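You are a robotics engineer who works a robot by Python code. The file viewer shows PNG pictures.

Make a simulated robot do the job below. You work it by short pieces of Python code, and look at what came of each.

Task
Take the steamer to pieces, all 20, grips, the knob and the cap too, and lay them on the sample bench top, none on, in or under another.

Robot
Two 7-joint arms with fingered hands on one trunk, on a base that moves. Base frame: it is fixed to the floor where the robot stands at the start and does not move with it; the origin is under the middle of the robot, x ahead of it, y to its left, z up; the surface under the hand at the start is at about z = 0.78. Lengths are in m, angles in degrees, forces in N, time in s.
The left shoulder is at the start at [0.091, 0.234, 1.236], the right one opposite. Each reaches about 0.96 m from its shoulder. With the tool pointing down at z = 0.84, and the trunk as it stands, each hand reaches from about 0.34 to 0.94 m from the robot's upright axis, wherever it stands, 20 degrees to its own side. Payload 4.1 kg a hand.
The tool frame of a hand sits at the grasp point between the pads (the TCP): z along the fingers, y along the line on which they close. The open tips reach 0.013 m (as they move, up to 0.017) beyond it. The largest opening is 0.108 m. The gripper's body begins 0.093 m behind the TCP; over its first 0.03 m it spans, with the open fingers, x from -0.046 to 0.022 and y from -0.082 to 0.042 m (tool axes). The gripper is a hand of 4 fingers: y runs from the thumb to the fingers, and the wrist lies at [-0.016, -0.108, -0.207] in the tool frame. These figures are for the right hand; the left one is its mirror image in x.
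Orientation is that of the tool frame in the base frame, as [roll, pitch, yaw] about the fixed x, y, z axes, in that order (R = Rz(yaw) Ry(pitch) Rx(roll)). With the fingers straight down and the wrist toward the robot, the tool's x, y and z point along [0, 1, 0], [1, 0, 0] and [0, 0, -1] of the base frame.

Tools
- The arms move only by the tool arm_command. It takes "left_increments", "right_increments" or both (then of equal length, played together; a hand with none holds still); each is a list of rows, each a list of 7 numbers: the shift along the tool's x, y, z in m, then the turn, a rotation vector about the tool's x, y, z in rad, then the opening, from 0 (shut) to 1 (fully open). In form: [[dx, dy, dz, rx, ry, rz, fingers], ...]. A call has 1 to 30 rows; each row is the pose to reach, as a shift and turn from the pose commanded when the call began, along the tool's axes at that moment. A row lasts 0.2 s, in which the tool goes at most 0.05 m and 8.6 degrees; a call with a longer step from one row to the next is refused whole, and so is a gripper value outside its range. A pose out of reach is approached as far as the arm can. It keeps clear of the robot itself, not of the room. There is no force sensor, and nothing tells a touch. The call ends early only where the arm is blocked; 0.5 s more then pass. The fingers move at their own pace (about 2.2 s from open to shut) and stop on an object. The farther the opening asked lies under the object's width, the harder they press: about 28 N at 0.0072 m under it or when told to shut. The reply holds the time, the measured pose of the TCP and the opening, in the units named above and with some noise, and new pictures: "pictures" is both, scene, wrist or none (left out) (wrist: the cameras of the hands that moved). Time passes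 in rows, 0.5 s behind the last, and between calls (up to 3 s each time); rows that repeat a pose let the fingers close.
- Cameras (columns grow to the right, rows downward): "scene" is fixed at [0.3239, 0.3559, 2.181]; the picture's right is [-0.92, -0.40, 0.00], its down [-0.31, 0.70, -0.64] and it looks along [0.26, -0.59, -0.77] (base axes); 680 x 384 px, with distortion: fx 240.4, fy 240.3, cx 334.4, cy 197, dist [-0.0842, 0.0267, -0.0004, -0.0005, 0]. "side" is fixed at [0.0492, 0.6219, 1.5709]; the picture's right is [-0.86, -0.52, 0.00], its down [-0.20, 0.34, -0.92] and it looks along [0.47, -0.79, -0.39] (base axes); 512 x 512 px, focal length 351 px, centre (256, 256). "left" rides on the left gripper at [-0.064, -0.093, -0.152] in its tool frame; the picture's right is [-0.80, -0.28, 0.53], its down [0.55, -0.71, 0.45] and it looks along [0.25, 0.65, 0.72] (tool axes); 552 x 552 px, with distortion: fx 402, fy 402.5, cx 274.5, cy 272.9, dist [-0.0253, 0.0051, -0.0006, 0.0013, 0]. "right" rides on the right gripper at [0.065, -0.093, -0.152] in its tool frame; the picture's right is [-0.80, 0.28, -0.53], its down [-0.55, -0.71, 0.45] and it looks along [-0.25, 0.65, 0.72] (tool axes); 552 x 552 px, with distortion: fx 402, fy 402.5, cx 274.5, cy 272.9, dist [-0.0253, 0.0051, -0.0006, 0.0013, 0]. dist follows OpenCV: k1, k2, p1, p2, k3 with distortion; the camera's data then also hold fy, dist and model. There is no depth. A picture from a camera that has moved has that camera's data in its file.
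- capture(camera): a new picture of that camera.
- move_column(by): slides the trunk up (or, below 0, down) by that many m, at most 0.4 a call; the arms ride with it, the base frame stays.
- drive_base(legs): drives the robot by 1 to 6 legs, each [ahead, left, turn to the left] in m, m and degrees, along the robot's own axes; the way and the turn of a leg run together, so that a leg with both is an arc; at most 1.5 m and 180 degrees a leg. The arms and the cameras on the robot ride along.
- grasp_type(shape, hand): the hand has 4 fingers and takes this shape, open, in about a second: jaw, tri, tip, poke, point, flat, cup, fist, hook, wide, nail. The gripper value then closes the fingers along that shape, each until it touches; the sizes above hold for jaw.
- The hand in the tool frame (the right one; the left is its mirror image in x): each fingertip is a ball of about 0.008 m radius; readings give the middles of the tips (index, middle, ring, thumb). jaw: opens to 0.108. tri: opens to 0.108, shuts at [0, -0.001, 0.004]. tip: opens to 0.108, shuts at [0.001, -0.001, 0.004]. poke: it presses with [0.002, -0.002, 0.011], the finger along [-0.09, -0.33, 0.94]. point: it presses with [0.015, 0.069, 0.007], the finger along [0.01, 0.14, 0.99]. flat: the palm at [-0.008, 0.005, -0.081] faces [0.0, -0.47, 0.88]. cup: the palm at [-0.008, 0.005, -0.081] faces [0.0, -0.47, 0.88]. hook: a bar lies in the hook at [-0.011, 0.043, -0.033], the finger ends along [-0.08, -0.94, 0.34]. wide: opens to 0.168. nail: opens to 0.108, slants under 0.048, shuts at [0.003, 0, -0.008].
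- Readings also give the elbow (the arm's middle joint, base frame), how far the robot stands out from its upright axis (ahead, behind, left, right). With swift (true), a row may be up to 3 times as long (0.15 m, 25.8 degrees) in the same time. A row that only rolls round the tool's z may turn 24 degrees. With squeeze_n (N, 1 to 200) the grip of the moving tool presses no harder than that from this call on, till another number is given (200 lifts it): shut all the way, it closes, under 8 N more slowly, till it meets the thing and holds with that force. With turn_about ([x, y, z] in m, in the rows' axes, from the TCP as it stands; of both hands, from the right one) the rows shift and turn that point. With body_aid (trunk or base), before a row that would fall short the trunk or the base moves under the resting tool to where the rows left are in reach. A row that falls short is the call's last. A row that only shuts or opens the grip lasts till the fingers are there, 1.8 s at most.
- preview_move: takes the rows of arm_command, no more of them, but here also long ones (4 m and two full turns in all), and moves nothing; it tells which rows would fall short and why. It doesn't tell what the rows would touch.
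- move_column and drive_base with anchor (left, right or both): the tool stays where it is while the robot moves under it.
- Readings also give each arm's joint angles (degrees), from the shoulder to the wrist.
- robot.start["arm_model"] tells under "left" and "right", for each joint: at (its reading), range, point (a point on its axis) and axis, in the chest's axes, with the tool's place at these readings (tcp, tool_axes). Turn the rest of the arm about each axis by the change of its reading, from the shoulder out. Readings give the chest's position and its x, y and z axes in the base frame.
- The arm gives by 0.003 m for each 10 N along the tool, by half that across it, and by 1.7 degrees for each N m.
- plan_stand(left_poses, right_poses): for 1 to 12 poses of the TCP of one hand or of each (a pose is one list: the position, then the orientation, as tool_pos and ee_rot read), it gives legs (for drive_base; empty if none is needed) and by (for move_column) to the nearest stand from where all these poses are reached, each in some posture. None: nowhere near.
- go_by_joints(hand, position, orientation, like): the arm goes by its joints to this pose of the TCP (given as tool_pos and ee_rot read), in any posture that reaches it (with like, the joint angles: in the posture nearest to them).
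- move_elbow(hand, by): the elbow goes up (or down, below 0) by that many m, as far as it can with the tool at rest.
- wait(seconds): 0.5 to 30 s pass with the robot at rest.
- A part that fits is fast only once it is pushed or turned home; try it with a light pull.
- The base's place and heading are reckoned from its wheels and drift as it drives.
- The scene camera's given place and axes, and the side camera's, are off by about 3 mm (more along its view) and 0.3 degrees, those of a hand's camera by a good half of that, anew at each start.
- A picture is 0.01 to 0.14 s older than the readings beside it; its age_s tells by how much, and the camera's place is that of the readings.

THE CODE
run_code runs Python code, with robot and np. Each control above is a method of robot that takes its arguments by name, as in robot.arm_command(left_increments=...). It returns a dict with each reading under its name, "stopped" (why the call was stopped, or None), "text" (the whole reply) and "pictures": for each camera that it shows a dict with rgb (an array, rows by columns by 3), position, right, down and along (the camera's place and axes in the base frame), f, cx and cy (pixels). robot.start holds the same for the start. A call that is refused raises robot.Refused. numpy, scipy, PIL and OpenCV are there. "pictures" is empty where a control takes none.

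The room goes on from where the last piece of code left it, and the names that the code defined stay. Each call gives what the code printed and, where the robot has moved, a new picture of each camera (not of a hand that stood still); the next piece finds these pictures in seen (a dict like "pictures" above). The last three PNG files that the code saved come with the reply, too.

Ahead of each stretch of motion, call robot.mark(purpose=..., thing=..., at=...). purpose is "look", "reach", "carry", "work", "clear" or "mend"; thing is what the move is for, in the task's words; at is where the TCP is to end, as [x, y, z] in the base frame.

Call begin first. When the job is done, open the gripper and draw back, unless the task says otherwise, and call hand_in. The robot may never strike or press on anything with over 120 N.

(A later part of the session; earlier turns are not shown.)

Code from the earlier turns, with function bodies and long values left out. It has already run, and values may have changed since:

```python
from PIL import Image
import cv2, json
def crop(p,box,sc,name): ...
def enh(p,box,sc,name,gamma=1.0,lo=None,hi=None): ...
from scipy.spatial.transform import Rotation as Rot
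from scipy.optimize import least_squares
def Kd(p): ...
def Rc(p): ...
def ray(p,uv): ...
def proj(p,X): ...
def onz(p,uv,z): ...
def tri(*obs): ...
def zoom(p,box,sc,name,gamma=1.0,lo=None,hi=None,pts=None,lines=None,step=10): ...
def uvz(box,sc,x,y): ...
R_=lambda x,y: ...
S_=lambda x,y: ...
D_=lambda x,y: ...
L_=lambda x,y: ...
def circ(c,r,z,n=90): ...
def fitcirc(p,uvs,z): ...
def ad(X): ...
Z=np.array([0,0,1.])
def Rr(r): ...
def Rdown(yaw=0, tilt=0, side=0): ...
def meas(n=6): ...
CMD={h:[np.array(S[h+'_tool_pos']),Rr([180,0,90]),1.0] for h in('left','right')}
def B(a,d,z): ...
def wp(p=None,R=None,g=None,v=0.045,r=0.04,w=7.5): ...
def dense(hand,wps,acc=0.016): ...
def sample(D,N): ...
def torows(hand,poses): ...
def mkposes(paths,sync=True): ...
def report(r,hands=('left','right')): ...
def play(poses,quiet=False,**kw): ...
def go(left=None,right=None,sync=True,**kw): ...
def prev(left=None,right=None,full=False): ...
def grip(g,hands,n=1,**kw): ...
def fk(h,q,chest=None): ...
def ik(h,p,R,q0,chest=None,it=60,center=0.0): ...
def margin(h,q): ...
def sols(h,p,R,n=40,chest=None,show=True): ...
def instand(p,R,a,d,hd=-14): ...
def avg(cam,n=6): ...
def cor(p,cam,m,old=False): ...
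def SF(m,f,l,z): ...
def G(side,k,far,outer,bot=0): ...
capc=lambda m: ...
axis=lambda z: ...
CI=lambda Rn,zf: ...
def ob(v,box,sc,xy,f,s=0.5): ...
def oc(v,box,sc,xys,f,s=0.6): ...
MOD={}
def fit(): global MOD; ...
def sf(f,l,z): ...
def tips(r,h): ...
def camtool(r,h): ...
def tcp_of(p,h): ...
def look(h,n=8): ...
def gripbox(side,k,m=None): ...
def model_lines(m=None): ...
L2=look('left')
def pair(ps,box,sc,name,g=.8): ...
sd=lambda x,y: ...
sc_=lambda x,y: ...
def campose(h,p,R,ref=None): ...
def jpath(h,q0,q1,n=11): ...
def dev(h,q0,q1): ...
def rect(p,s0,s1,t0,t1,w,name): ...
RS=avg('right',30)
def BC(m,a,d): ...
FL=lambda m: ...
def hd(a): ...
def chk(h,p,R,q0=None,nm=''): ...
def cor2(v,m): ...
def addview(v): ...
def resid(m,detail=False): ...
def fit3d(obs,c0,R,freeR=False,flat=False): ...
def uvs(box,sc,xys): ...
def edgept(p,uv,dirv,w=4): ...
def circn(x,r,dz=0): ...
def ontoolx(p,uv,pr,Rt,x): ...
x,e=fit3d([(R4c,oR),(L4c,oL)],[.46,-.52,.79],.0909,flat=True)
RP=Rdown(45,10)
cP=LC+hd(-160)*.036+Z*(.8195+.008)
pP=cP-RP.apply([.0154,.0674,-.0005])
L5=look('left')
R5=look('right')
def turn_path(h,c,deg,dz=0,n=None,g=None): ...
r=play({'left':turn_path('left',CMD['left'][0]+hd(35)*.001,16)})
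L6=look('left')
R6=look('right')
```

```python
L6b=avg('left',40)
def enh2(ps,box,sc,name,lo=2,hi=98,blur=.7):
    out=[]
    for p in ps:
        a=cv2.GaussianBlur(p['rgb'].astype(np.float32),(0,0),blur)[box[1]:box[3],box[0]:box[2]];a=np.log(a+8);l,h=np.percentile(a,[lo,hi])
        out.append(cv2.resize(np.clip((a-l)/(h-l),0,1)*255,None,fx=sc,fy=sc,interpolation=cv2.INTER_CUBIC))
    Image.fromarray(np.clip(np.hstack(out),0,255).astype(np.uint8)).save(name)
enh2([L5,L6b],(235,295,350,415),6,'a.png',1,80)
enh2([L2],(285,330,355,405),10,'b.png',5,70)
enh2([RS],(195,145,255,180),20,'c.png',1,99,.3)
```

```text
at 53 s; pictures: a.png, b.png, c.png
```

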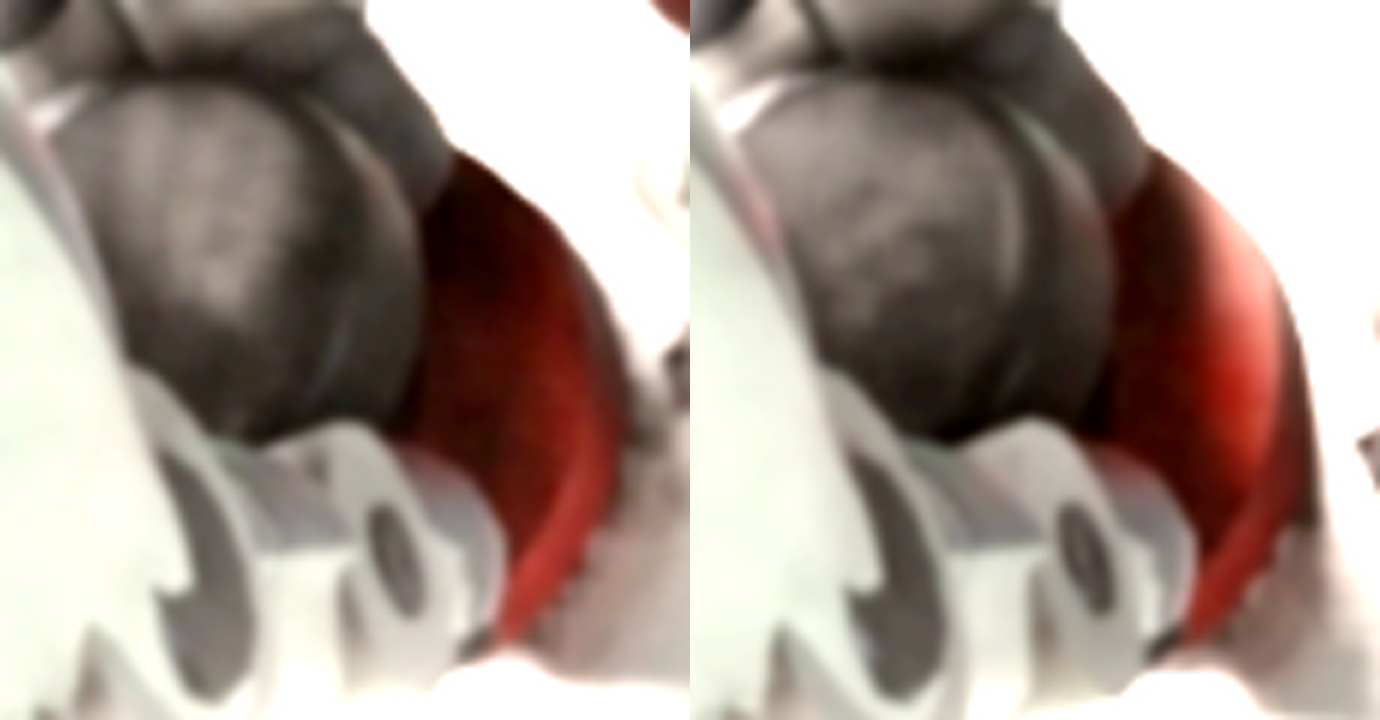

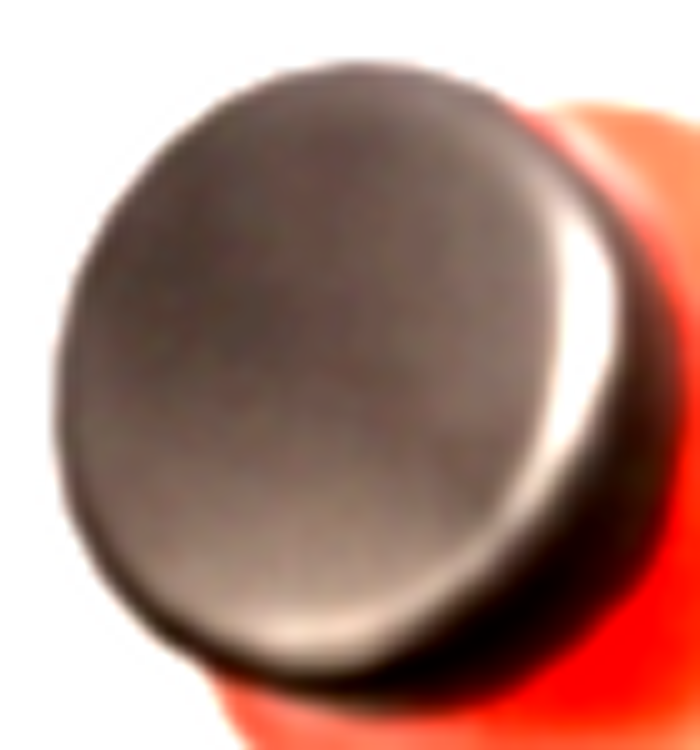

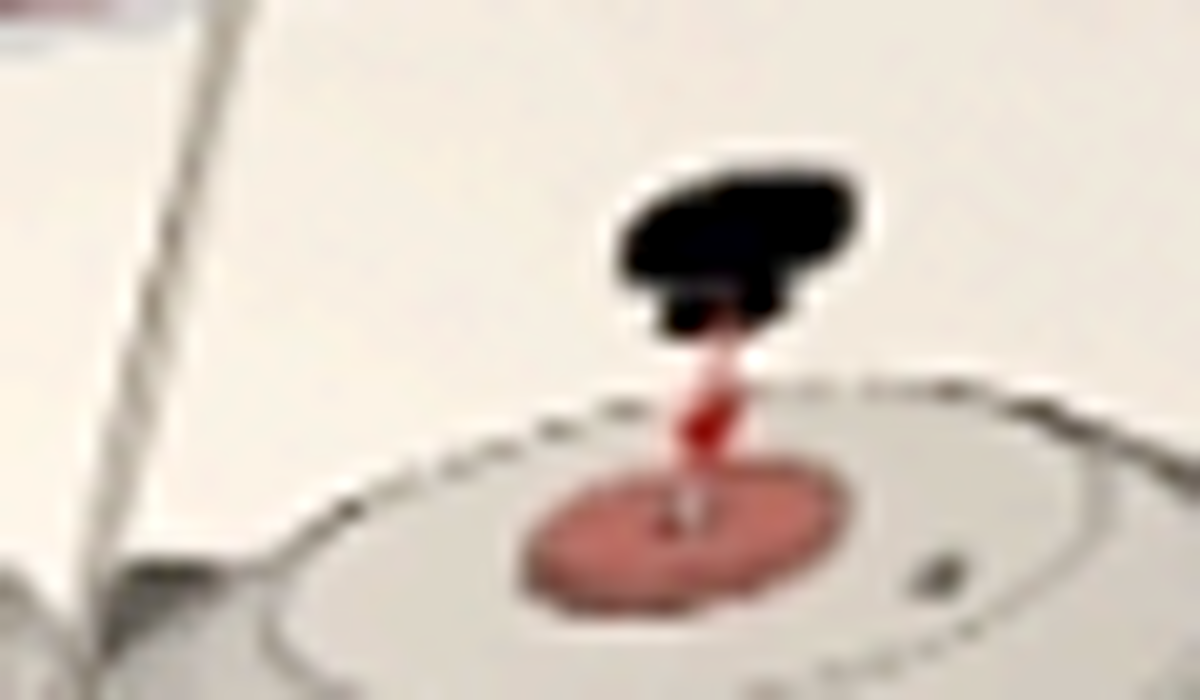

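```python
KC=np.array([.4660,-.5185,0])
def turn_prev(h,c,deg):
    ps=turn_path(h,c,deg,n=max(2,int(abs(deg)/8)));print(robot.preview_move(**{h+'_increments':torows(h,ps)})['text'])
turn_prev('left',KC,26)
ps=turn_path('left',KC,26,dz=-.007,n=5)
pr=[(CMD['right'][0]+Z*.014*t,CMD['right'][1],CMD['right'][2]) for t in np.linspace(0,1,6)[1:]]
r=play({'left':ps,'right':pr});print(tips(r,'right'),tips(r,'left'))
L7=look('left',20);enh2([L6b,L7],(235,295,350,415),6,'a.png',1,80)
for y in(-60,-100,-130,-150,-165): chk('left',KC+Z*.84,Rdown(y),nm=y)
```

```text
every row is in reach
left fingertips at the last pose, as now bent (base frame): [[0.477, -0.534, 0.844], [0.484, -0.516, 0.845], [0.467, -0.494, 0.919], [0.448, -0.517, 0.846]]
left t 54.7 pos [ 0.4635 -0.5225  0.8369] err mm [-1.9 -1.7 -4.6] deg [-0.1 -0.1 -0.2] w 0.0178 q [66.1, -2.7, -86.1, 88.6, 26.7, -95.5, 107.2] elb [0.4592, -0.1517, 1.0576]
right t 54.7 pos [ 0.3977 -0.5883  0.8113] err mm [ 2.2 -0.1  7. ] deg [ 1.8 -1.3 -0.4] w 0.1036 q [-2.9, 61.6, -16.4, 123.4, 81.0, -47.1, -33.7] elb [-0.0379, -0.738, 1.0318]
right tips tool [[0.012, 0.061, 0.0021], [-0.0098, -0.0081, -0.0596], [-0.0262, -0.0107, -0.0683], [0.0109, 0.035, -0.0296]]
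left tips tool [[-0.0099, 0.0135, 0.0036], [0.0093, 0.0161, 0.0024], [0.0271, -0.0048, -0.0709], [0.0006, -0.018, 0.0028]]
[[ 0.4321 -0.5376  0.8222]
 [ 0.3902 -0.6099  0.8678]
 [ 0.3986 -0.6247  0.8757]
 [ 0.4101 -0.561   0.8477]] [[ 0.4744 -0.5352  0.8333]
 [ 0.4813 -0.5171  0.8345]
 [ 0.4649 -0.4949  0.9077]
 [ 0.4461 -0.5178  0.8341]]
left tcp [ 0.4634 -0.5224  0.8384] err mm [-1.9 -1.6 -3.1] deg [-0.2  -0.07 -0.33]
-60 left e 0.0 [ 66.   9. -86.  96.  30. -64.  67.] m 32 elb [0.26 0.09 1.07] wr [0.6  0.1  1.05]
-100 left e 0.0 [ 75.  13. -89.  92.  63. -40.  16.] m 36 elb [0.25 0.11 1.13] wr [0.58 0.17 1.05]
-130 left e 0.0 [  92.    5. -120.   62.  -11.   35.   89.] m 27 elb [0.33 0.11 1.21] wr [0.6  0.22 1.05]
-150 left e 0.0 [  83.   -0. -104.   43.  -33.   61.   81.] m 23 elb [0.35 0.1  1.15] wr [0.63 0.25 1.05]
-165 left e 0.0 [  82.   -8. -102.   27.  -36.   78.   67.] m 15 elb [0.39 0.07 1.14] wr [0.65 0.26 1.05]
at 55 s; pictures: scene, right, left, side, a.png
```

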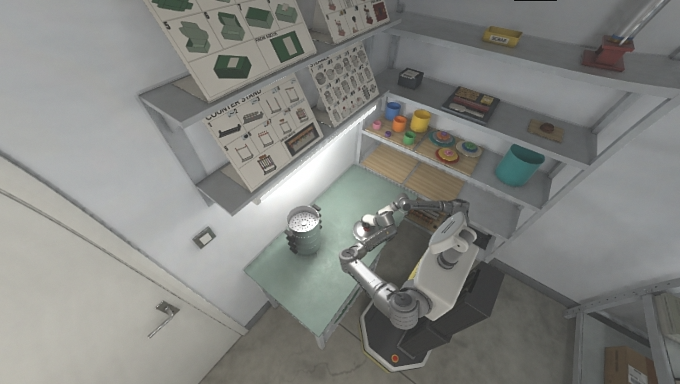

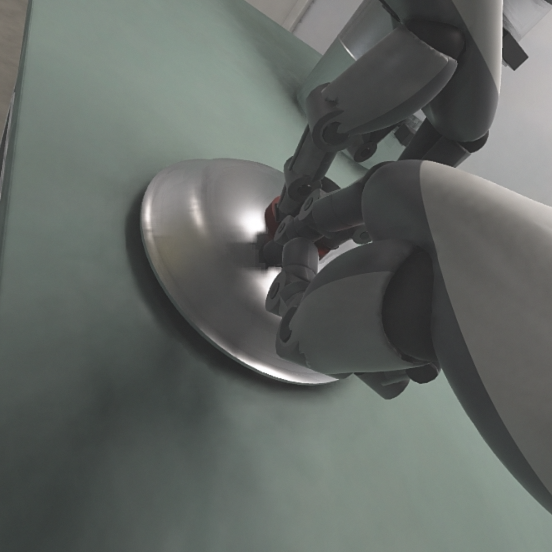

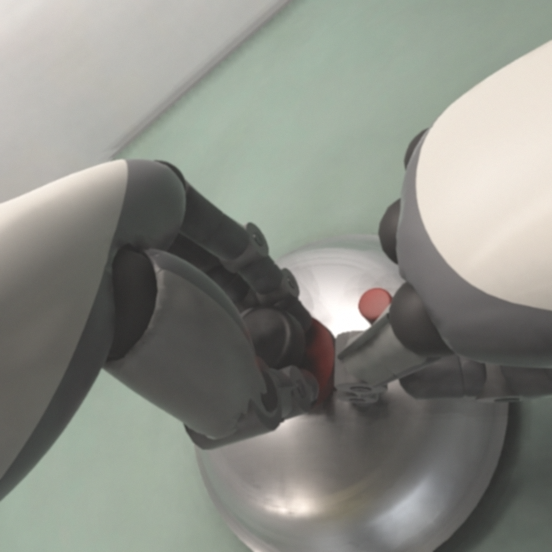

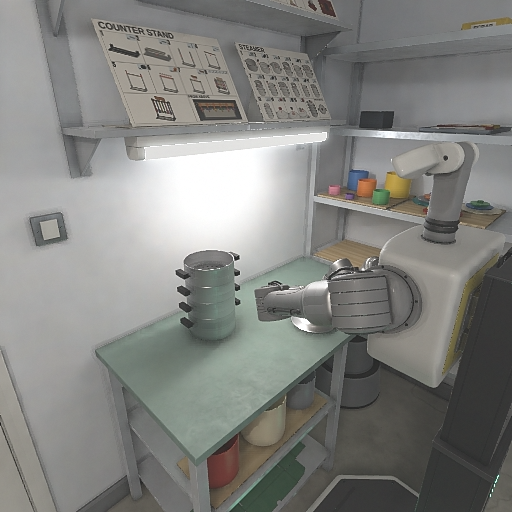

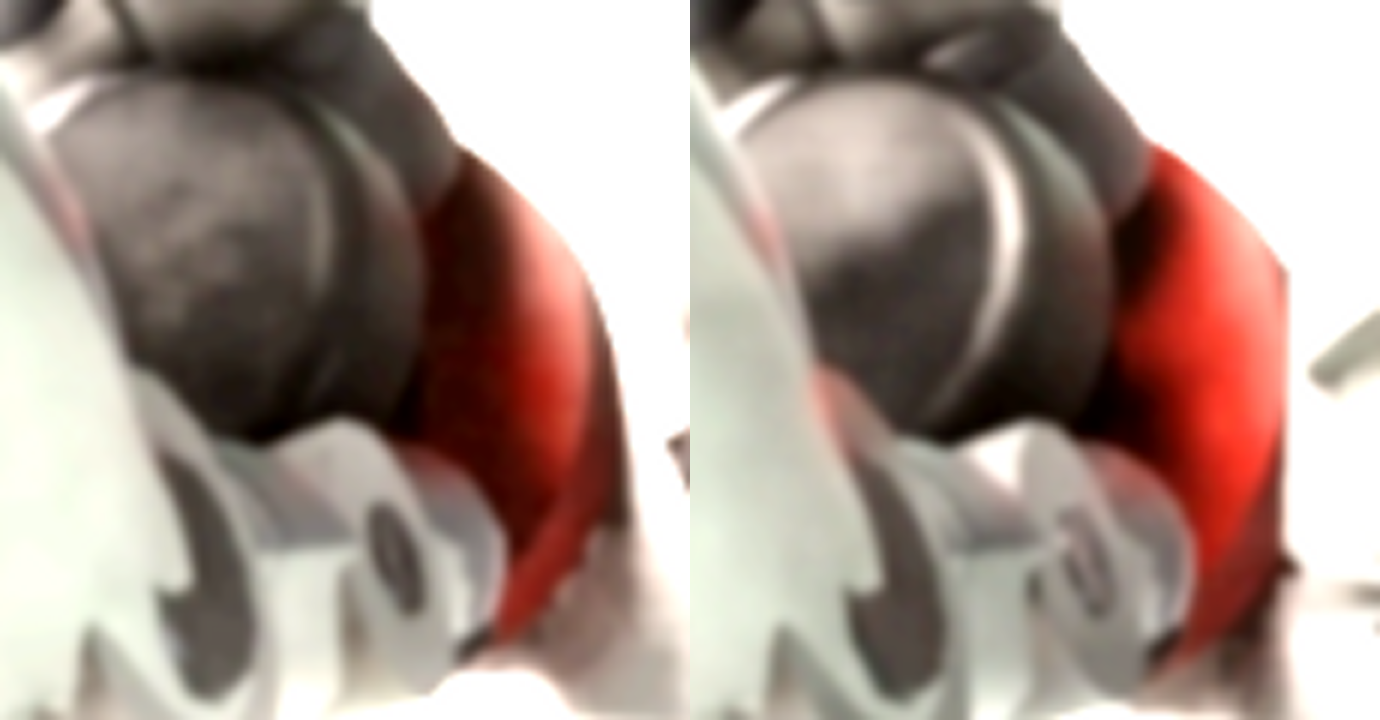

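```python
def capang(p):
    a=p['rgb'].astype(int);m=((a[...,0]-a[...,1]>45)&(a[...,0]>110)).astype(np.uint8);n,l,st,ce=cv2.connectedComponentsWithStats(m);return [(np.round(c,1),s[4]) for c,s in zip(ce[1:],st[1:]) if s[4]>60]
print(capang(L5),capang(L6b),capang(L7))
KC=np.array([.4635,-.5220,0])
def roll_rows(h,deg,n,g=None,p=None):
    p0,R0,g0=CMD[h];w=np.sin(np.pi*(np.arange(n)+.5)/n)**.5;t=np.cumsum(w)/w.sum()
    return [(p0 if p is None else p,Rot.from_euler('z',deg*q,degrees=True)*R0,g0 if g is None else g) for q in t]
cP=KC+hd(-162)*.056+Z*.8205
pP=cP-RP.apply([.0154,.0674,-.0005])
pr=mkposes({'right':[wp(CMD['right'][0]+Z*.016,v=.008,r=.004),wp(pP+Z*.006,v=.012,r=.004),wp(pP-Z*.008,v=.005)]})['right']
pk=KC+Z*.8378;R0=CMD['left'][1]
pl=[((CMD['left'][0]+pk)/2,R0,.085),(pk,R0,.25),(pk,R0,.40),(pk,R0,.40),(pk,R0,.40)]+roll_rows('left',-112,6,.40,pk)
N=max(len(pl),len(pr));pl+=[pl[-1]]*(N-len(pl));pr+=[pr[-1]]*(N-len(pr));print(N)
rp=robot.preview_move(left_increments=torows('left',pl),right_increments=torows('right',pr));print(rp['text'])
if 'every row' in rp['text'] and 'short' not in rp['text']:
    robot.mark(purpose='work',thing='knob, new hold for unscrewing',at=pk.tolist())
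    r=play({'left':pl,'right':pr});print(tips(r,'right'),tips(r,'left'))
    L8=look('left',10);R8=look('right',10)
    zoom(L8,(160,160,552,552),2.6,'a.png',0.6,step=20);zoom(R8,(130,80,400,380),3.4,'b.png',0.5,step=20)
```

```text
[] [(array([356.9, 282.4]), np.int32(136))] [(array([373.5, 301.4]), np.int32(597))]
11
every row is in reach
left fingertips at the last pose, as now bent (base frame): [[0.448, -0.528, 0.834], [0.462, -0.54, 0.835], [0.489, -0.534, 0.909], [0.475, -0.508, 0.836]]
right fingertips at the last pose, as now bent (base frame): [[0.408, -0.547, 0.809], [0.368, -0.618, 0.858], [0.377, -0.633, 0.865], [0.387, -0.57, 0.836]]
left t 57.7 pos [ 0.4647 -0.5222  0.8395] err mm [ 1.2 -0.2  1.7] deg [-0.2  0.2  0.2] w 0.0421 q [85.2, 9.7, -93.2, 81.3, 107.1, -35.9, -34.3] elb [0.5204, -0.1258, 1.1894]
right t 57.7 pos [ 0.3745 -0.5974  0.8032] err mm [ 0.2 -0.3  2.9] deg [ 1.1 -1.  -0.1] w 0.0 q [-6.8, 63.1, -14.3, 123.9, 82.9, -46.6, -36.9] elb [-0.0551, -0.7397, 1.0403]
right tips tool [[0.0138, 0.0724, -0.0022], [-0.0098, -0.0081, -0.0596], [-0.0262, -0.0107, -0.0683], [0.0109, 0.035, -0.0296]]
left tips tool [[-0.0091, 0.0292, 0.005], [0.0084, 0.0297, 0.0046], [0.0271, -0.0066, -0.0604], [0.003, -0.0318, 0.0032]]
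[[ 0.4147 -0.5379  0.8198]
 [ 0.3674 -0.6184  0.86  ]
 [ 0.376  -0.6331  0.8679]
 [ 0.387  -0.5697  0.8392]] [[ 0.4405 -0.541   0.8347]
 [ 0.4546 -0.5514  0.8351]
 [ 0.4909 -0.532   0.8999]
 [ 0.4853 -0.4978  0.8361]]
left tcp [ 0.4645 -0.5209  0.8388] err mm [1.  1.1 1. ] deg [-0.16  0.13  0.14]
right tcp [ 0.375  -0.5968  0.8035] err mm [0.7 0.3 3.2] deg [ 1.13 -0.77 -0.02]
at 58 s; pictures: scene, right, left, side, a.png, b.png
```

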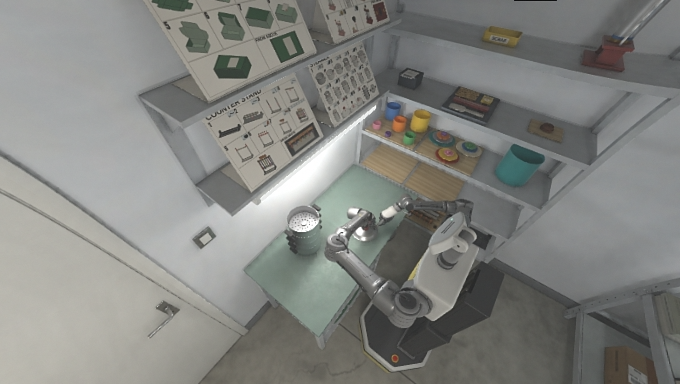

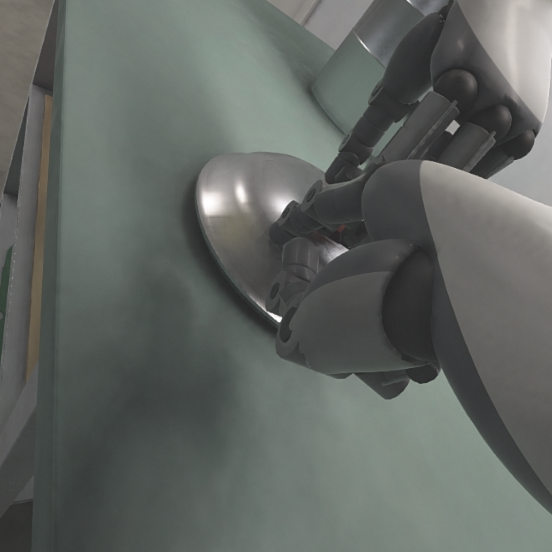

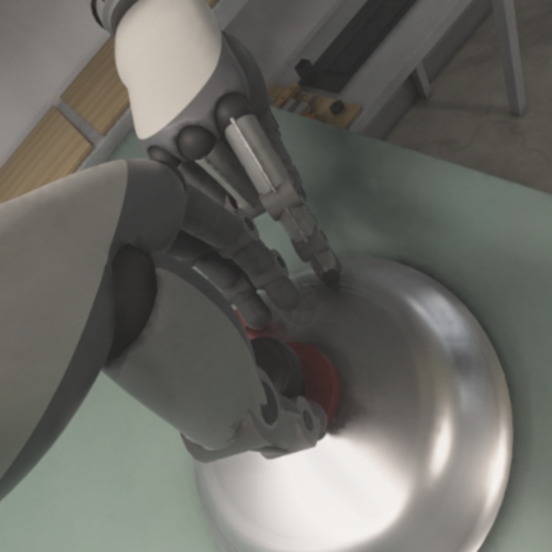

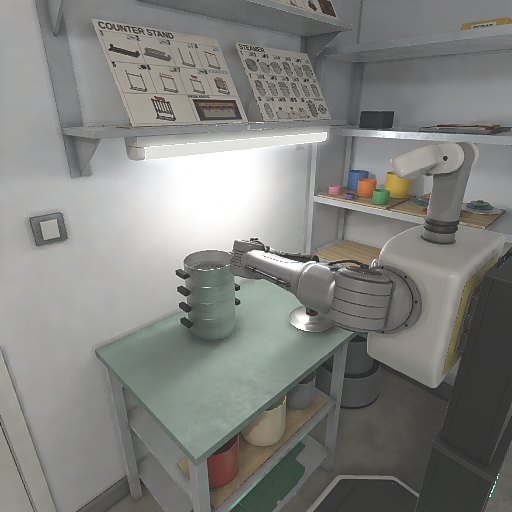

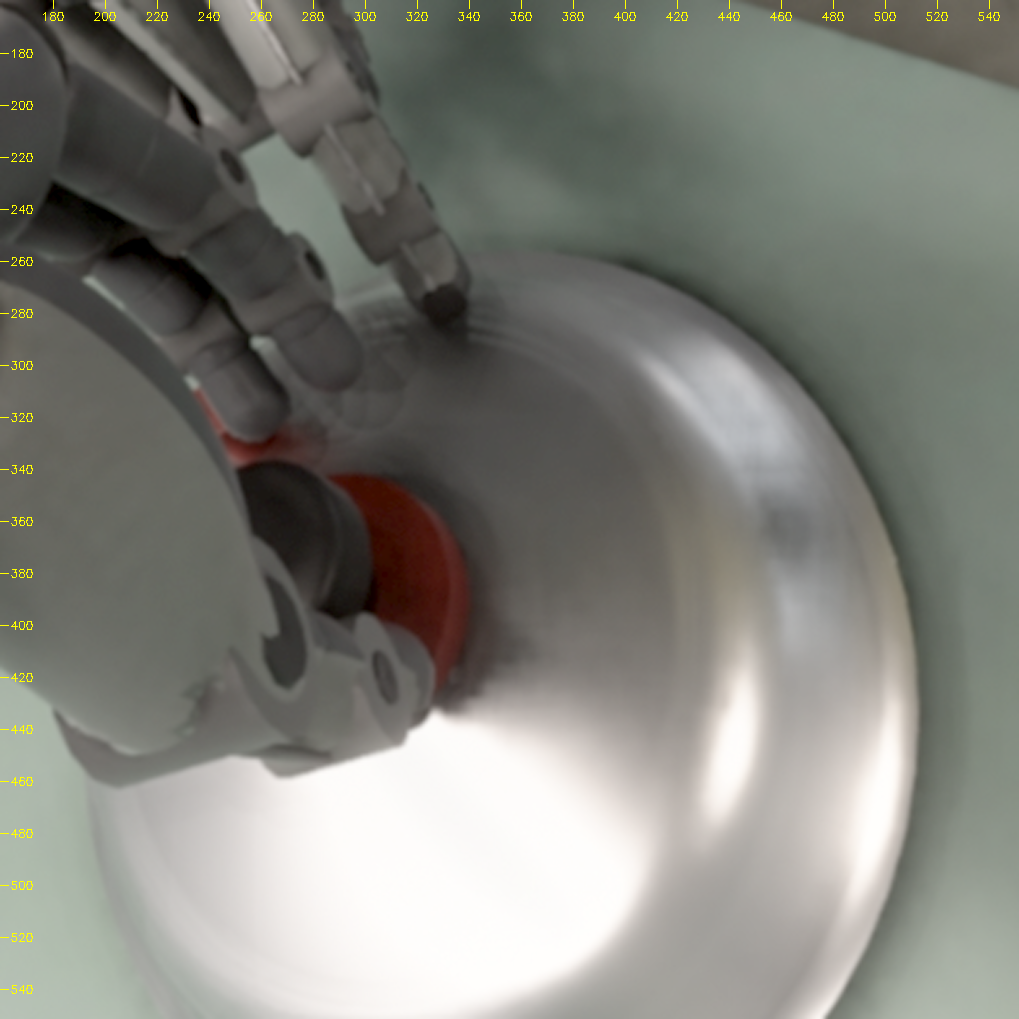

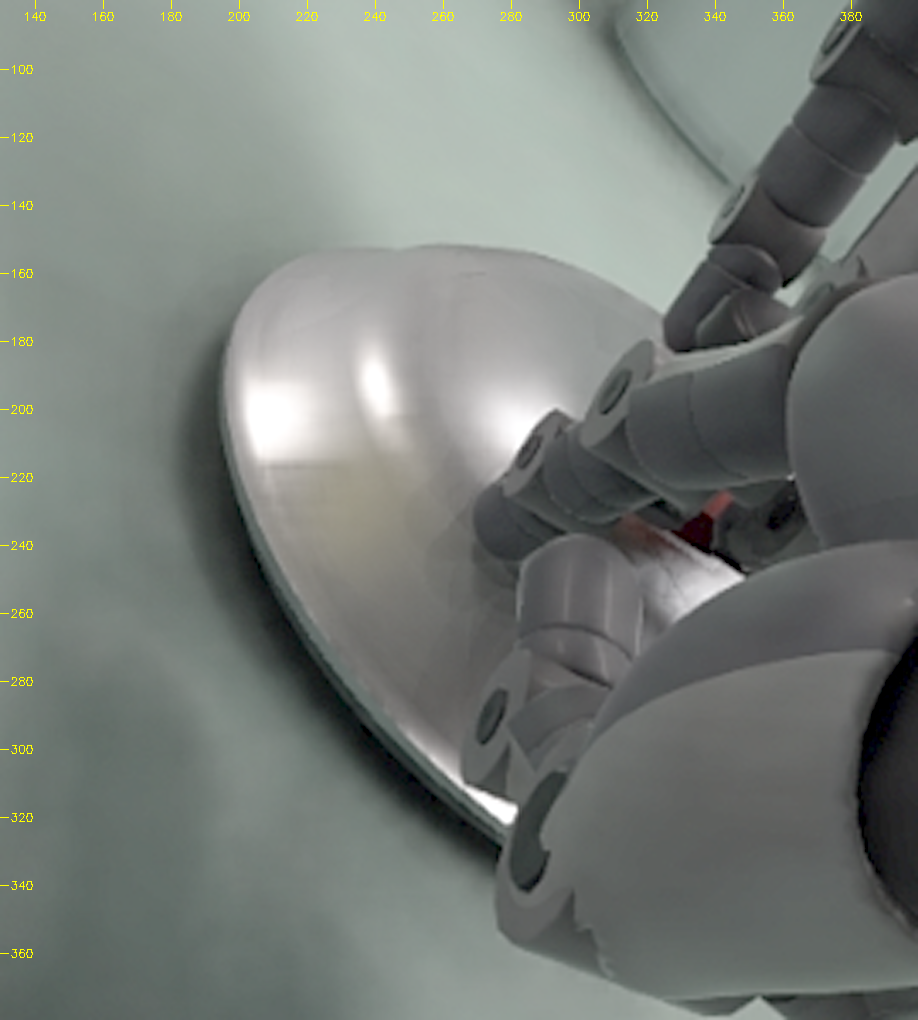

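```python
def autocirc(p,c,R,z=None,angs=None,w=6,iters=3,freez=True,freeR=False,minc=10):
    c=np.array(c,float);g=cv2.GaussianBlur(p['rgb'].astype(np.float32),(0,0),.7);r_=R
    for it in range(iters):
        t=np.radians(np.arange(0,360,4) if angs is None else angs);d=np.c_[np.cos(t),np.sin(t),0*t]
        uv=proj(p,c+r_*d);tn=proj(p,c+r_*np.c_[np.cos(t+.01),np.sin(t+.01),0*t])-uv;n=np.c_[tn[:,1],-tn[:,0]];n/=np.linalg.norm(n,axis=1)[:,None]
        ww=w if it==0 else max(2.5,w/2**it);s=np.linspace(-ww-1,ww+1,int((2*ww+2)*5)+1);pts=[]
        for a,b in zip(uv,n):
            q=(a+s[:,None]*b).astype(np.float32)
            if q.min()<1 or q.max()>550: continue
            v=cv2.remap(g,q[None,:,0].copy(),q[None,:,1].copy(),cv2.INTER_CUBIC)[0];gr=np.linalg.norm(v[10:]-v[:-10],axis=1);k=np.argmax(gr)
            if gr[k]>minc and 0<k<len(gr)-1: pts.append(q[5+k])
        pts=np.array(pts,float);rays=np.array([ray(p,u)[1] for u in pts]);o=np.array(p['position'])
        def f(x):
            z_=x[2] if freez else c[2];X=o+rays*((z_-o[2])/rays[:,2])[:,None]
            return np.r_[(np.linalg.norm(X[:,:2]-x[:2],axis=1)-(x[3] if freeR else R))*1e3,(x[2]-c[2])*1,(x[3]-R)*1]
        sres=least_squares(f,[*c,r_],loss='cauchy',f_scale=.3,x_scale=1e-3);c=sres.x[:3] if freez else np.r_[sres.x[:2],c[2]];r_=sres.x[3] if freeR else R
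    return np.r_[c,r_],len(pts),int((np.abs(sres.fun[:-2])<.5).sum())
L8c=cor(L8,'left',MOD)
oL=uvs((160,160),2.6,[(400,272),(520,248),(660,272),(790,370),(885,540),(918,720),(890,880),(820,1005),(88,790),(115,920)])
x,e=fit3d([(L8c,oL)],[.465,-.515,.79],.0909,flat=True);print(x,e)
c,n,k=autocirc(L8c,x[:3],.0909);print(c,n,k)
x[:3]=c[:3]
zoom(L8c,(220,300,380,460),6,'b.png',0.5,step=20,lines=[circn(x,.024,.033),circn(x,.024,.027),circn(x,.017,.0607),circn(x,.017,.049),circn(x,.0085,.033)])
```

```text
[ 0.4784 -0.5191  0.7902  0.      0.      0.0909] 2.59
[ 0.4793 -0.5186  0.7904  0.0909] 33 30
at 58 s; pictures: b.png
```

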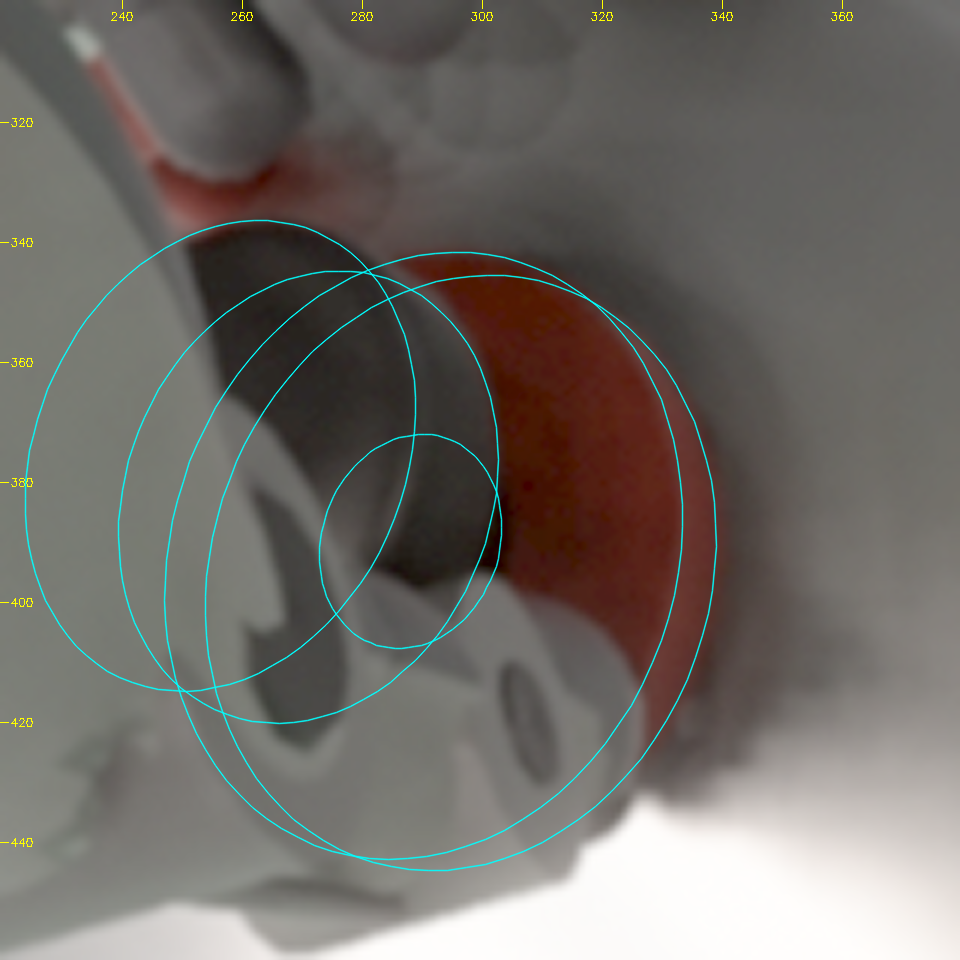

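```python
def capxy(p,z):
    a=p['rgb'].astype(int);m=((a[...,0]-a[...,1]>35)&(a[...,0]>70)).astype(np.uint8);n,l,st,ce=cv2.connectedComponentsWithStats(m)
    return [(np.round(onz(p,c,z),4),int(s[4])) for c,s in zip(ce[1:],st[1:]) if s[4]>60]
print('cap before',capxy(L8c,.823))
pk=np.array([.4780,-.5195,.8362])
robot.mark(purpose='work',thing='knob, unscrew',at=pk.tolist())
r=go(left=[wp(pk,v=.008)],quiet=True)
r=grip(.12,'left');print(tips(r,'left'))
La=look('left',6)
r=play({'left':roll_rows('left',112,8)});report(r,['right']);print(tips(r,'right'),tips(r,'left'))
Lb=look('left',10);print('cap after',capxy(cor(Lb,'left',MOD),.823))
enh2([La,Lb],(235,295,350,415),6,'a.png',1,80)
```

```text
cap before []
left t 61.0 pos [ 0.4788 -0.52    0.837 ] err mm [ 0.8 -0.5  0.8] deg [-0.2  0.4  0.2] w 0.0195 q [83.6, 9.7, -91.2, 78.4, 108.3, -38.6, -37.8] elb [0.5195, -0.1222, 1.1788]
left tips tool [[-0.0096, 0.0159, 0.0042], [0.0094, 0.0141, 0.0023], [0.0271, -0.0072, -0.0656], [0.001, -0.0185, 0.0032]]
[[ 0.4618 -0.5276  0.8329]
 [ 0.4785 -0.537   0.8348]
 [ 0.5056 -0.5293  0.9025]
 [ 0.4902 -0.5054  0.8337]]
left tcp [ 0.4791 -0.5204  0.8366] err mm [ 1.1 -0.9  0.4] deg [-0.14  0.29  0.14]
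left t 63.2 pos [ 0.4773 -0.5197  0.8357] err mm [-0.7 -0.2 -0.5] deg [-0.2 -0.3  0.1] w 0.0192 q [70.1, -1.2, -89.2, 88.1, 30.7, -92.1, 110.1] elb [0.4725, -0.1496, 1.0783]
right t 63.2 pos [ 0.3759 -0.5974  0.8059] err mm [ 1.6 -0.3  5.6] deg [ 1.6 -1.4 -0.4] w 0.0 q [-6.9, 63.0, -14.0, 124.0, 83.2, -46.2, -36.8] elb [-0.0586, -0.7361, 1.0413]
right tips tool [[0.0148, 0.0691, -0.0002], [-0.0098, -0.0081, -0.0596], [-0.0262, -0.0107, -0.0683], [0.0109, 0.035, -0.0296]]
left tips tool [[-0.0116, 0.0149, 0.004], [0.0088, 0.0141, 0.0015], [0.0273, -0.0045, -0.0706], [-0.0004, -0.0178, 0.0019]]
[[ 0.4136 -0.5395  0.8206]
 [ 0.3683 -0.6188  0.8625]
 [ 0.3767 -0.6335  0.8704]
 [ 0.3882 -0.57    0.8422]] [[ 0.4893 -0.5343  0.8318]
 [ 0.493  -0.5143  0.8343]
 [ 0.4787 -0.4919  0.9062]
 [ 0.4599 -0.5161  0.8337]]
left tcp [ 0.4777 -0.5207  0.8354] err mm [-0.3 -1.2 -0.8] deg [-0.06 -0.32 -0.01]
cap after [(array([ 0.4626, -0.5678,  0.823 ]), 893), (array([ 0.4708, -0.5386,  0.823 ]), 432)]
at 63 s; pictures: scene, left, side, a.png
```

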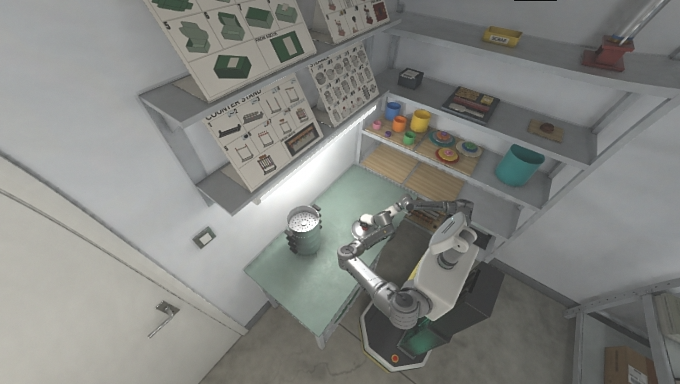

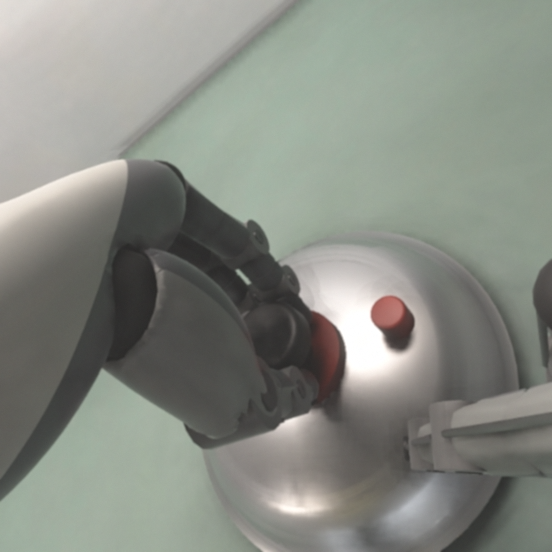

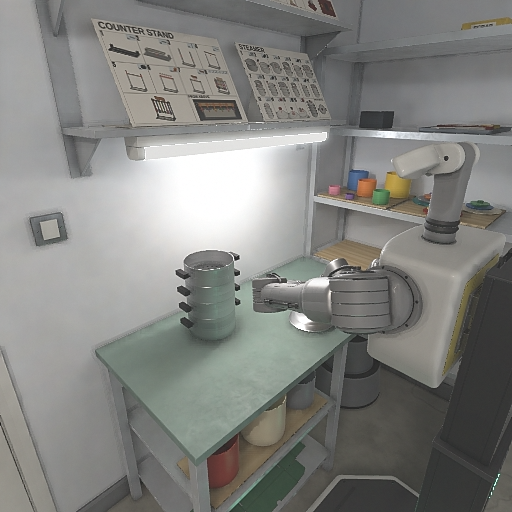

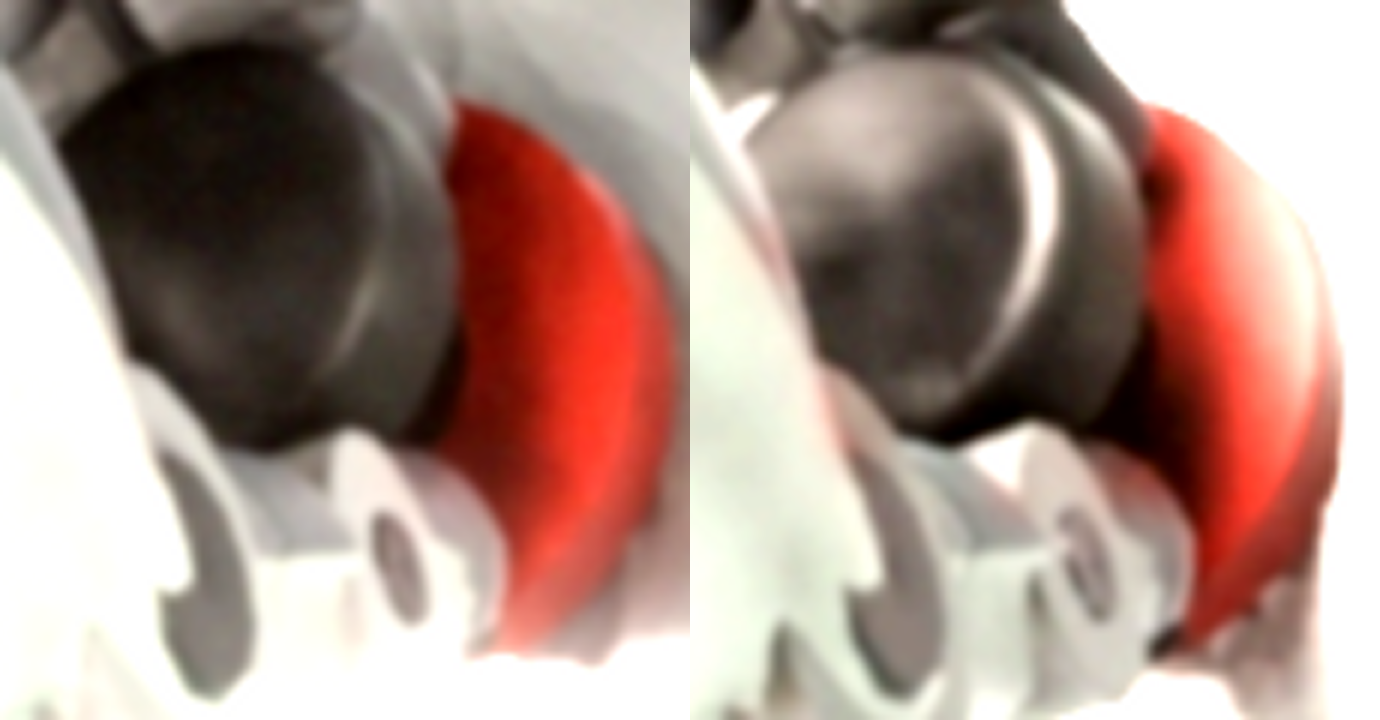

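```python
r=go(left=[wp(CMD['left'][0]+Z*.005,v=.002)]);report(r,['right']);print(tips(r,'left'))
Lc=look('left',10)
enh2([Lb,Lc],(235,295,350,415),6,'a.png',1,80)
pair([Lb,Lc],(190,215,552,552),2,'b.png')
```

```text
left t 64.3 pos [ 0.4784 -0.5193  0.838 ] err mm [ 0.4  0.2 -3.2] deg [ 0.2 -0.4  0.1] w 0.0194 q [70.2, -1.3, -89.0, 88.1, 30.9, -92.5, 110.0] elb [0.4691, -0.1509, 1.079]
right t 64.3 pos [ 0.3762 -0.5974  0.8059] err mm [ 1.9 -0.3  5.6] deg [ 1.6 -1.4 -0.4] w 0.0 q [-6.9, 63.0, -14.0, 124.1, 83.1, -46.2, -36.7] elb [-0.0586, -0.7361, 1.0413]
left tips tool [[-0.0116, 0.0149, 0.004], [0.0088, 0.0141, 0.0015], [0.0273, -0.0045, -0.0706], [0.0005, -0.0179, 0.0022]]
[[ 0.4904 -0.5339  0.834 ]
 [ 0.4941 -0.5139  0.8366]
 [ 0.4797 -0.492   0.9087]
 [ 0.4611 -0.5148  0.8357]]
left tcp [ 0.4776 -0.5215  0.837 ] err mm [-0.4 -2.  -4.2] deg [ 0.19 -0.37  0.05]
at 64 s; pictures: scene, side, a.png, b.png
```

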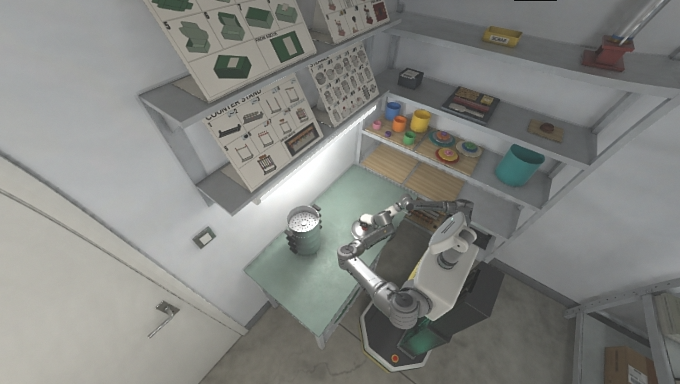

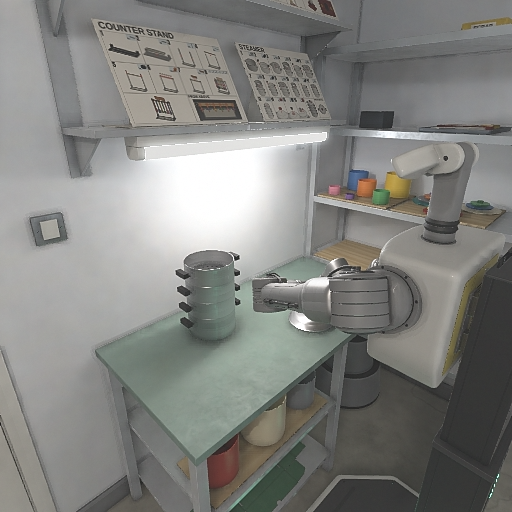

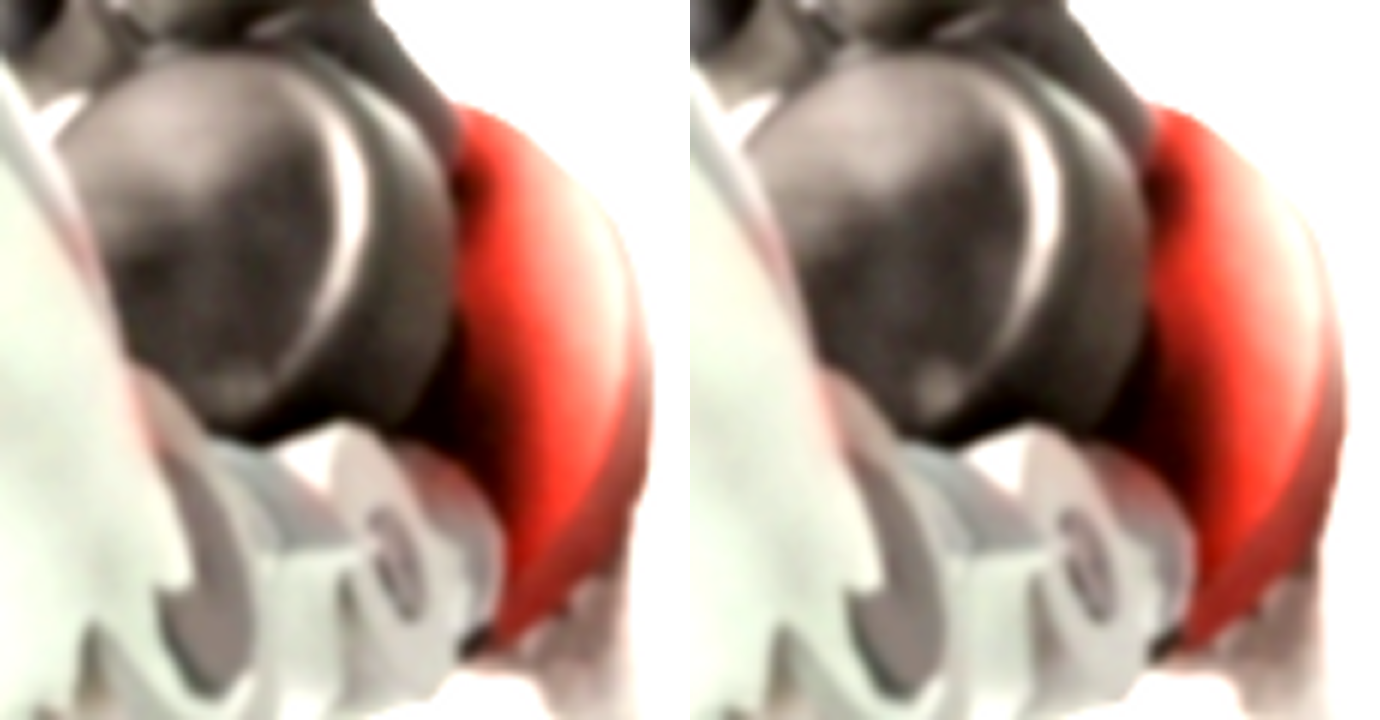

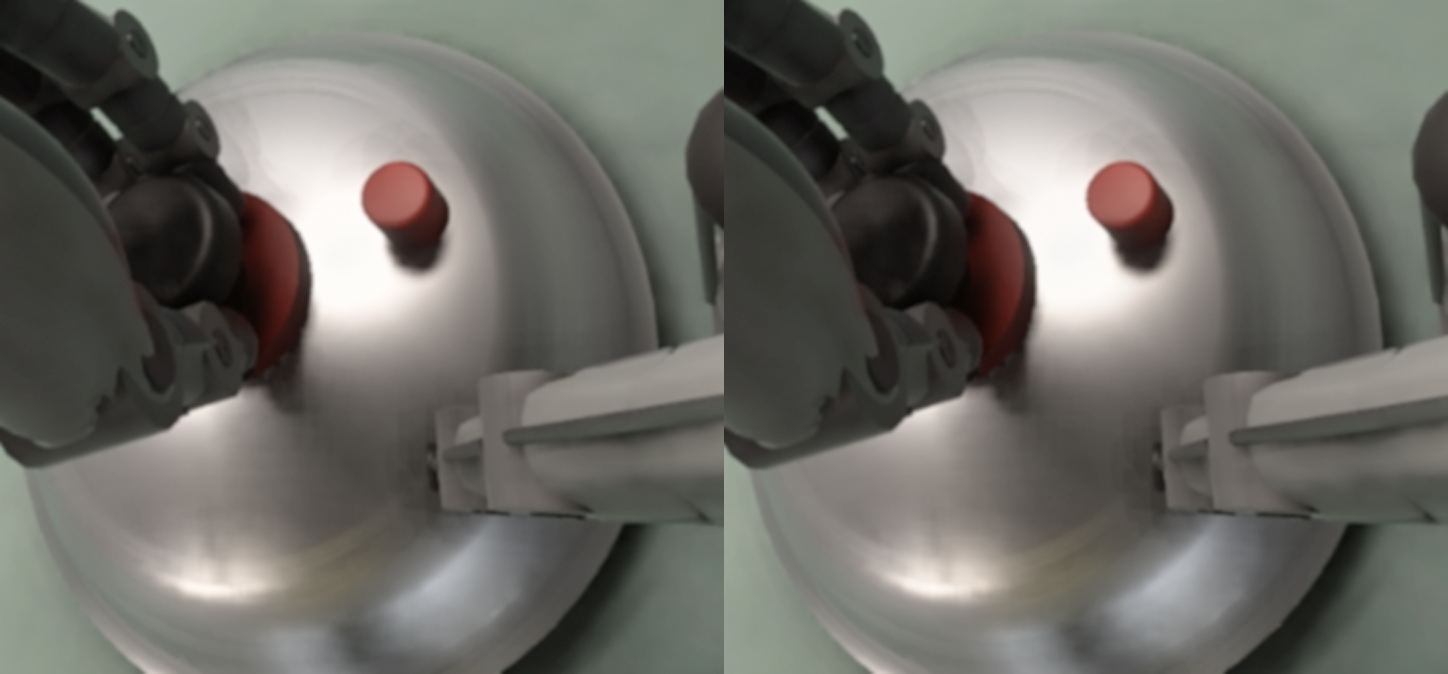

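```python
def stroke(h,deg,p,go_=.38,gc=.12,n=6):
    p0,R0,g0=CMD[h];w=np.sin(np.pi*(np.arange(n)+.5)/n)**.35;t=np.cumsum(w)/w.sum()
    Rz=lambda a:Rot.from_euler('z',a,degrees=True)*R0
    ps=[(p,R0,g0)] if np.linalg.norm(p-p0)>1e-4 else []
    ps+=[(p,R0,go_)]+[(p,Rz(-deg*q),go_) for q in t]+[(p,Rz(-deg),gc)]+[(p,Rz(-deg*(1-q)),gc) for q in t]
    return play({h:ps})
pk=np.array([.4780,-.5195,.8365])
for i in range(2):
    r=stroke('left',115,pk);print(tips(r,'left'));report(r,['right'])
    Ld=look('left',6);print('cap',capxy(cor(Ld,'left',MOD),.823))
r=go(left=[wp(pk+Z*.004,v=.002)]);print(tips(r,'left'))
Le=look('left',10)
enh2([Lc,Le],(235,295,350,415),6,'a.png',1,80)
pair([Lc,Le],(190,215,552,552),2,'b.png')
```

```text
left t 70.6 pos [ 0.4785 -0.5196  0.8361] err mm [ 0.5 -0.1 -0.4] deg [-0.  -0.2 -0.3] w 0.0211 q [71.5, -0.8, -90.2, 88.5, 32.2, -91.2, 111.3] elb [0.474, -0.1544, 1.084]
left tips tool [[-0.0105, 0.0173, 0.0028], [0.01, 0.0142, 0.0019], [0.0273, -0.0045, -0.0706], [0.0003, -0.0171, 0.0023]]
[[ 0.4929 -0.5338  0.8334]
 [ 0.4946 -0.5131  0.8342]
 [ 0.4802 -0.4919  0.9067]
 [ 0.4619 -0.5154  0.8337]]
right t 70.6 pos [ 0.3755 -0.5962  0.8042] err mm [1.2 0.9 3.9] deg [ 1.6 -1.2 -0.3] w 0.0 q [-6.9, 63.1, -14.0, 124.1, 83.1, -46.3, -36.7] elb [-0.0586, -0.7361, 1.0413]
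left tcp [ 0.4786 -0.521   0.8354] err mm [ 0.6 -1.5 -1.1] deg [-0.09 -0.14 -0.16]
cap [(array([ 0.4631, -0.5687,  0.823 ]), 912), (array([ 0.475 , -0.5403,  0.823 ]), 503)]
left t 76.9 pos [ 0.4788 -0.5196  0.8363] err mm [ 0.8 -0.1 -0.2] deg [-0.1 -0.5 -0. ] w 0.0249 q [71.3, -1.1, -90.3, 88.3, 31.7, -91.5, 111.5] elb [0.4715, -0.1517, 1.0847]
left tips tool [[-0.0088, 0.0157, 0.0032], [0.0073, 0.0249, 0.005], [0.0272, -0.0046, -0.0705], [-0.0001, -0.0184, 0.0026]]
[[ 0.4921 -0.5317  0.8332]
 [ 0.5047 -0.5181  0.8315]
 [ 0.4798 -0.4919  0.9068]
 [ 0.4609 -0.5156  0.8335]]
right t 76.9 pos [ 0.3754 -0.5958  0.8047] err mm [1.1 1.3 4.4] deg [ 1.6 -1.3 -0.2] w 0.0 q [-7.0, 63.1, -14.0, 124.0, 83.3, -46.2, -37.0] elb [-0.0598, -0.7348, 1.0397]
left tcp [ 0.4775 -0.5209  0.8345] err mm [-0.5 -1.4 -2. ] deg [-0.12 -0.47  0.04]
cap [(array([ 0.4626, -0.5662,  0.823 ]), 885), (array([ 0.4685, -0.537 ,  0.823 ]), 527)]
left t 78.0 pos [ 0.4768 -0.5192  0.8372] err mm [-1.2  0.3 -3.3] deg [ 0.2 -0.7  0.2] w 0.0242 q [72.1, -0.9, -90.7, 88.7, 32.6, -91.8, 112.1] elb [0.4745, -0.1547, 1.0877]
left tips tool [[-0.0088, 0.0157, 0.0032], [0.0092, 0.0247, 0.0046], [0.0272, -0.0046, -0.0705], [-0.0001, -0.0184, 0.0026]]
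[[ 0.4902 -0.5313  0.8341]
 [ 0.503  -0.5157  0.8329]
 [ 0.4775 -0.4919  0.9078]
 [ 0.4589 -0.5152  0.8344]]
left tcp [ 0.4777 -0.5202  0.8375] err mm [-0.3 -0.7 -3. ] deg [ 0.14 -0.61  0.2 ]
at 78 s; pictures: scene, right, left, side, a.png, b.png
```

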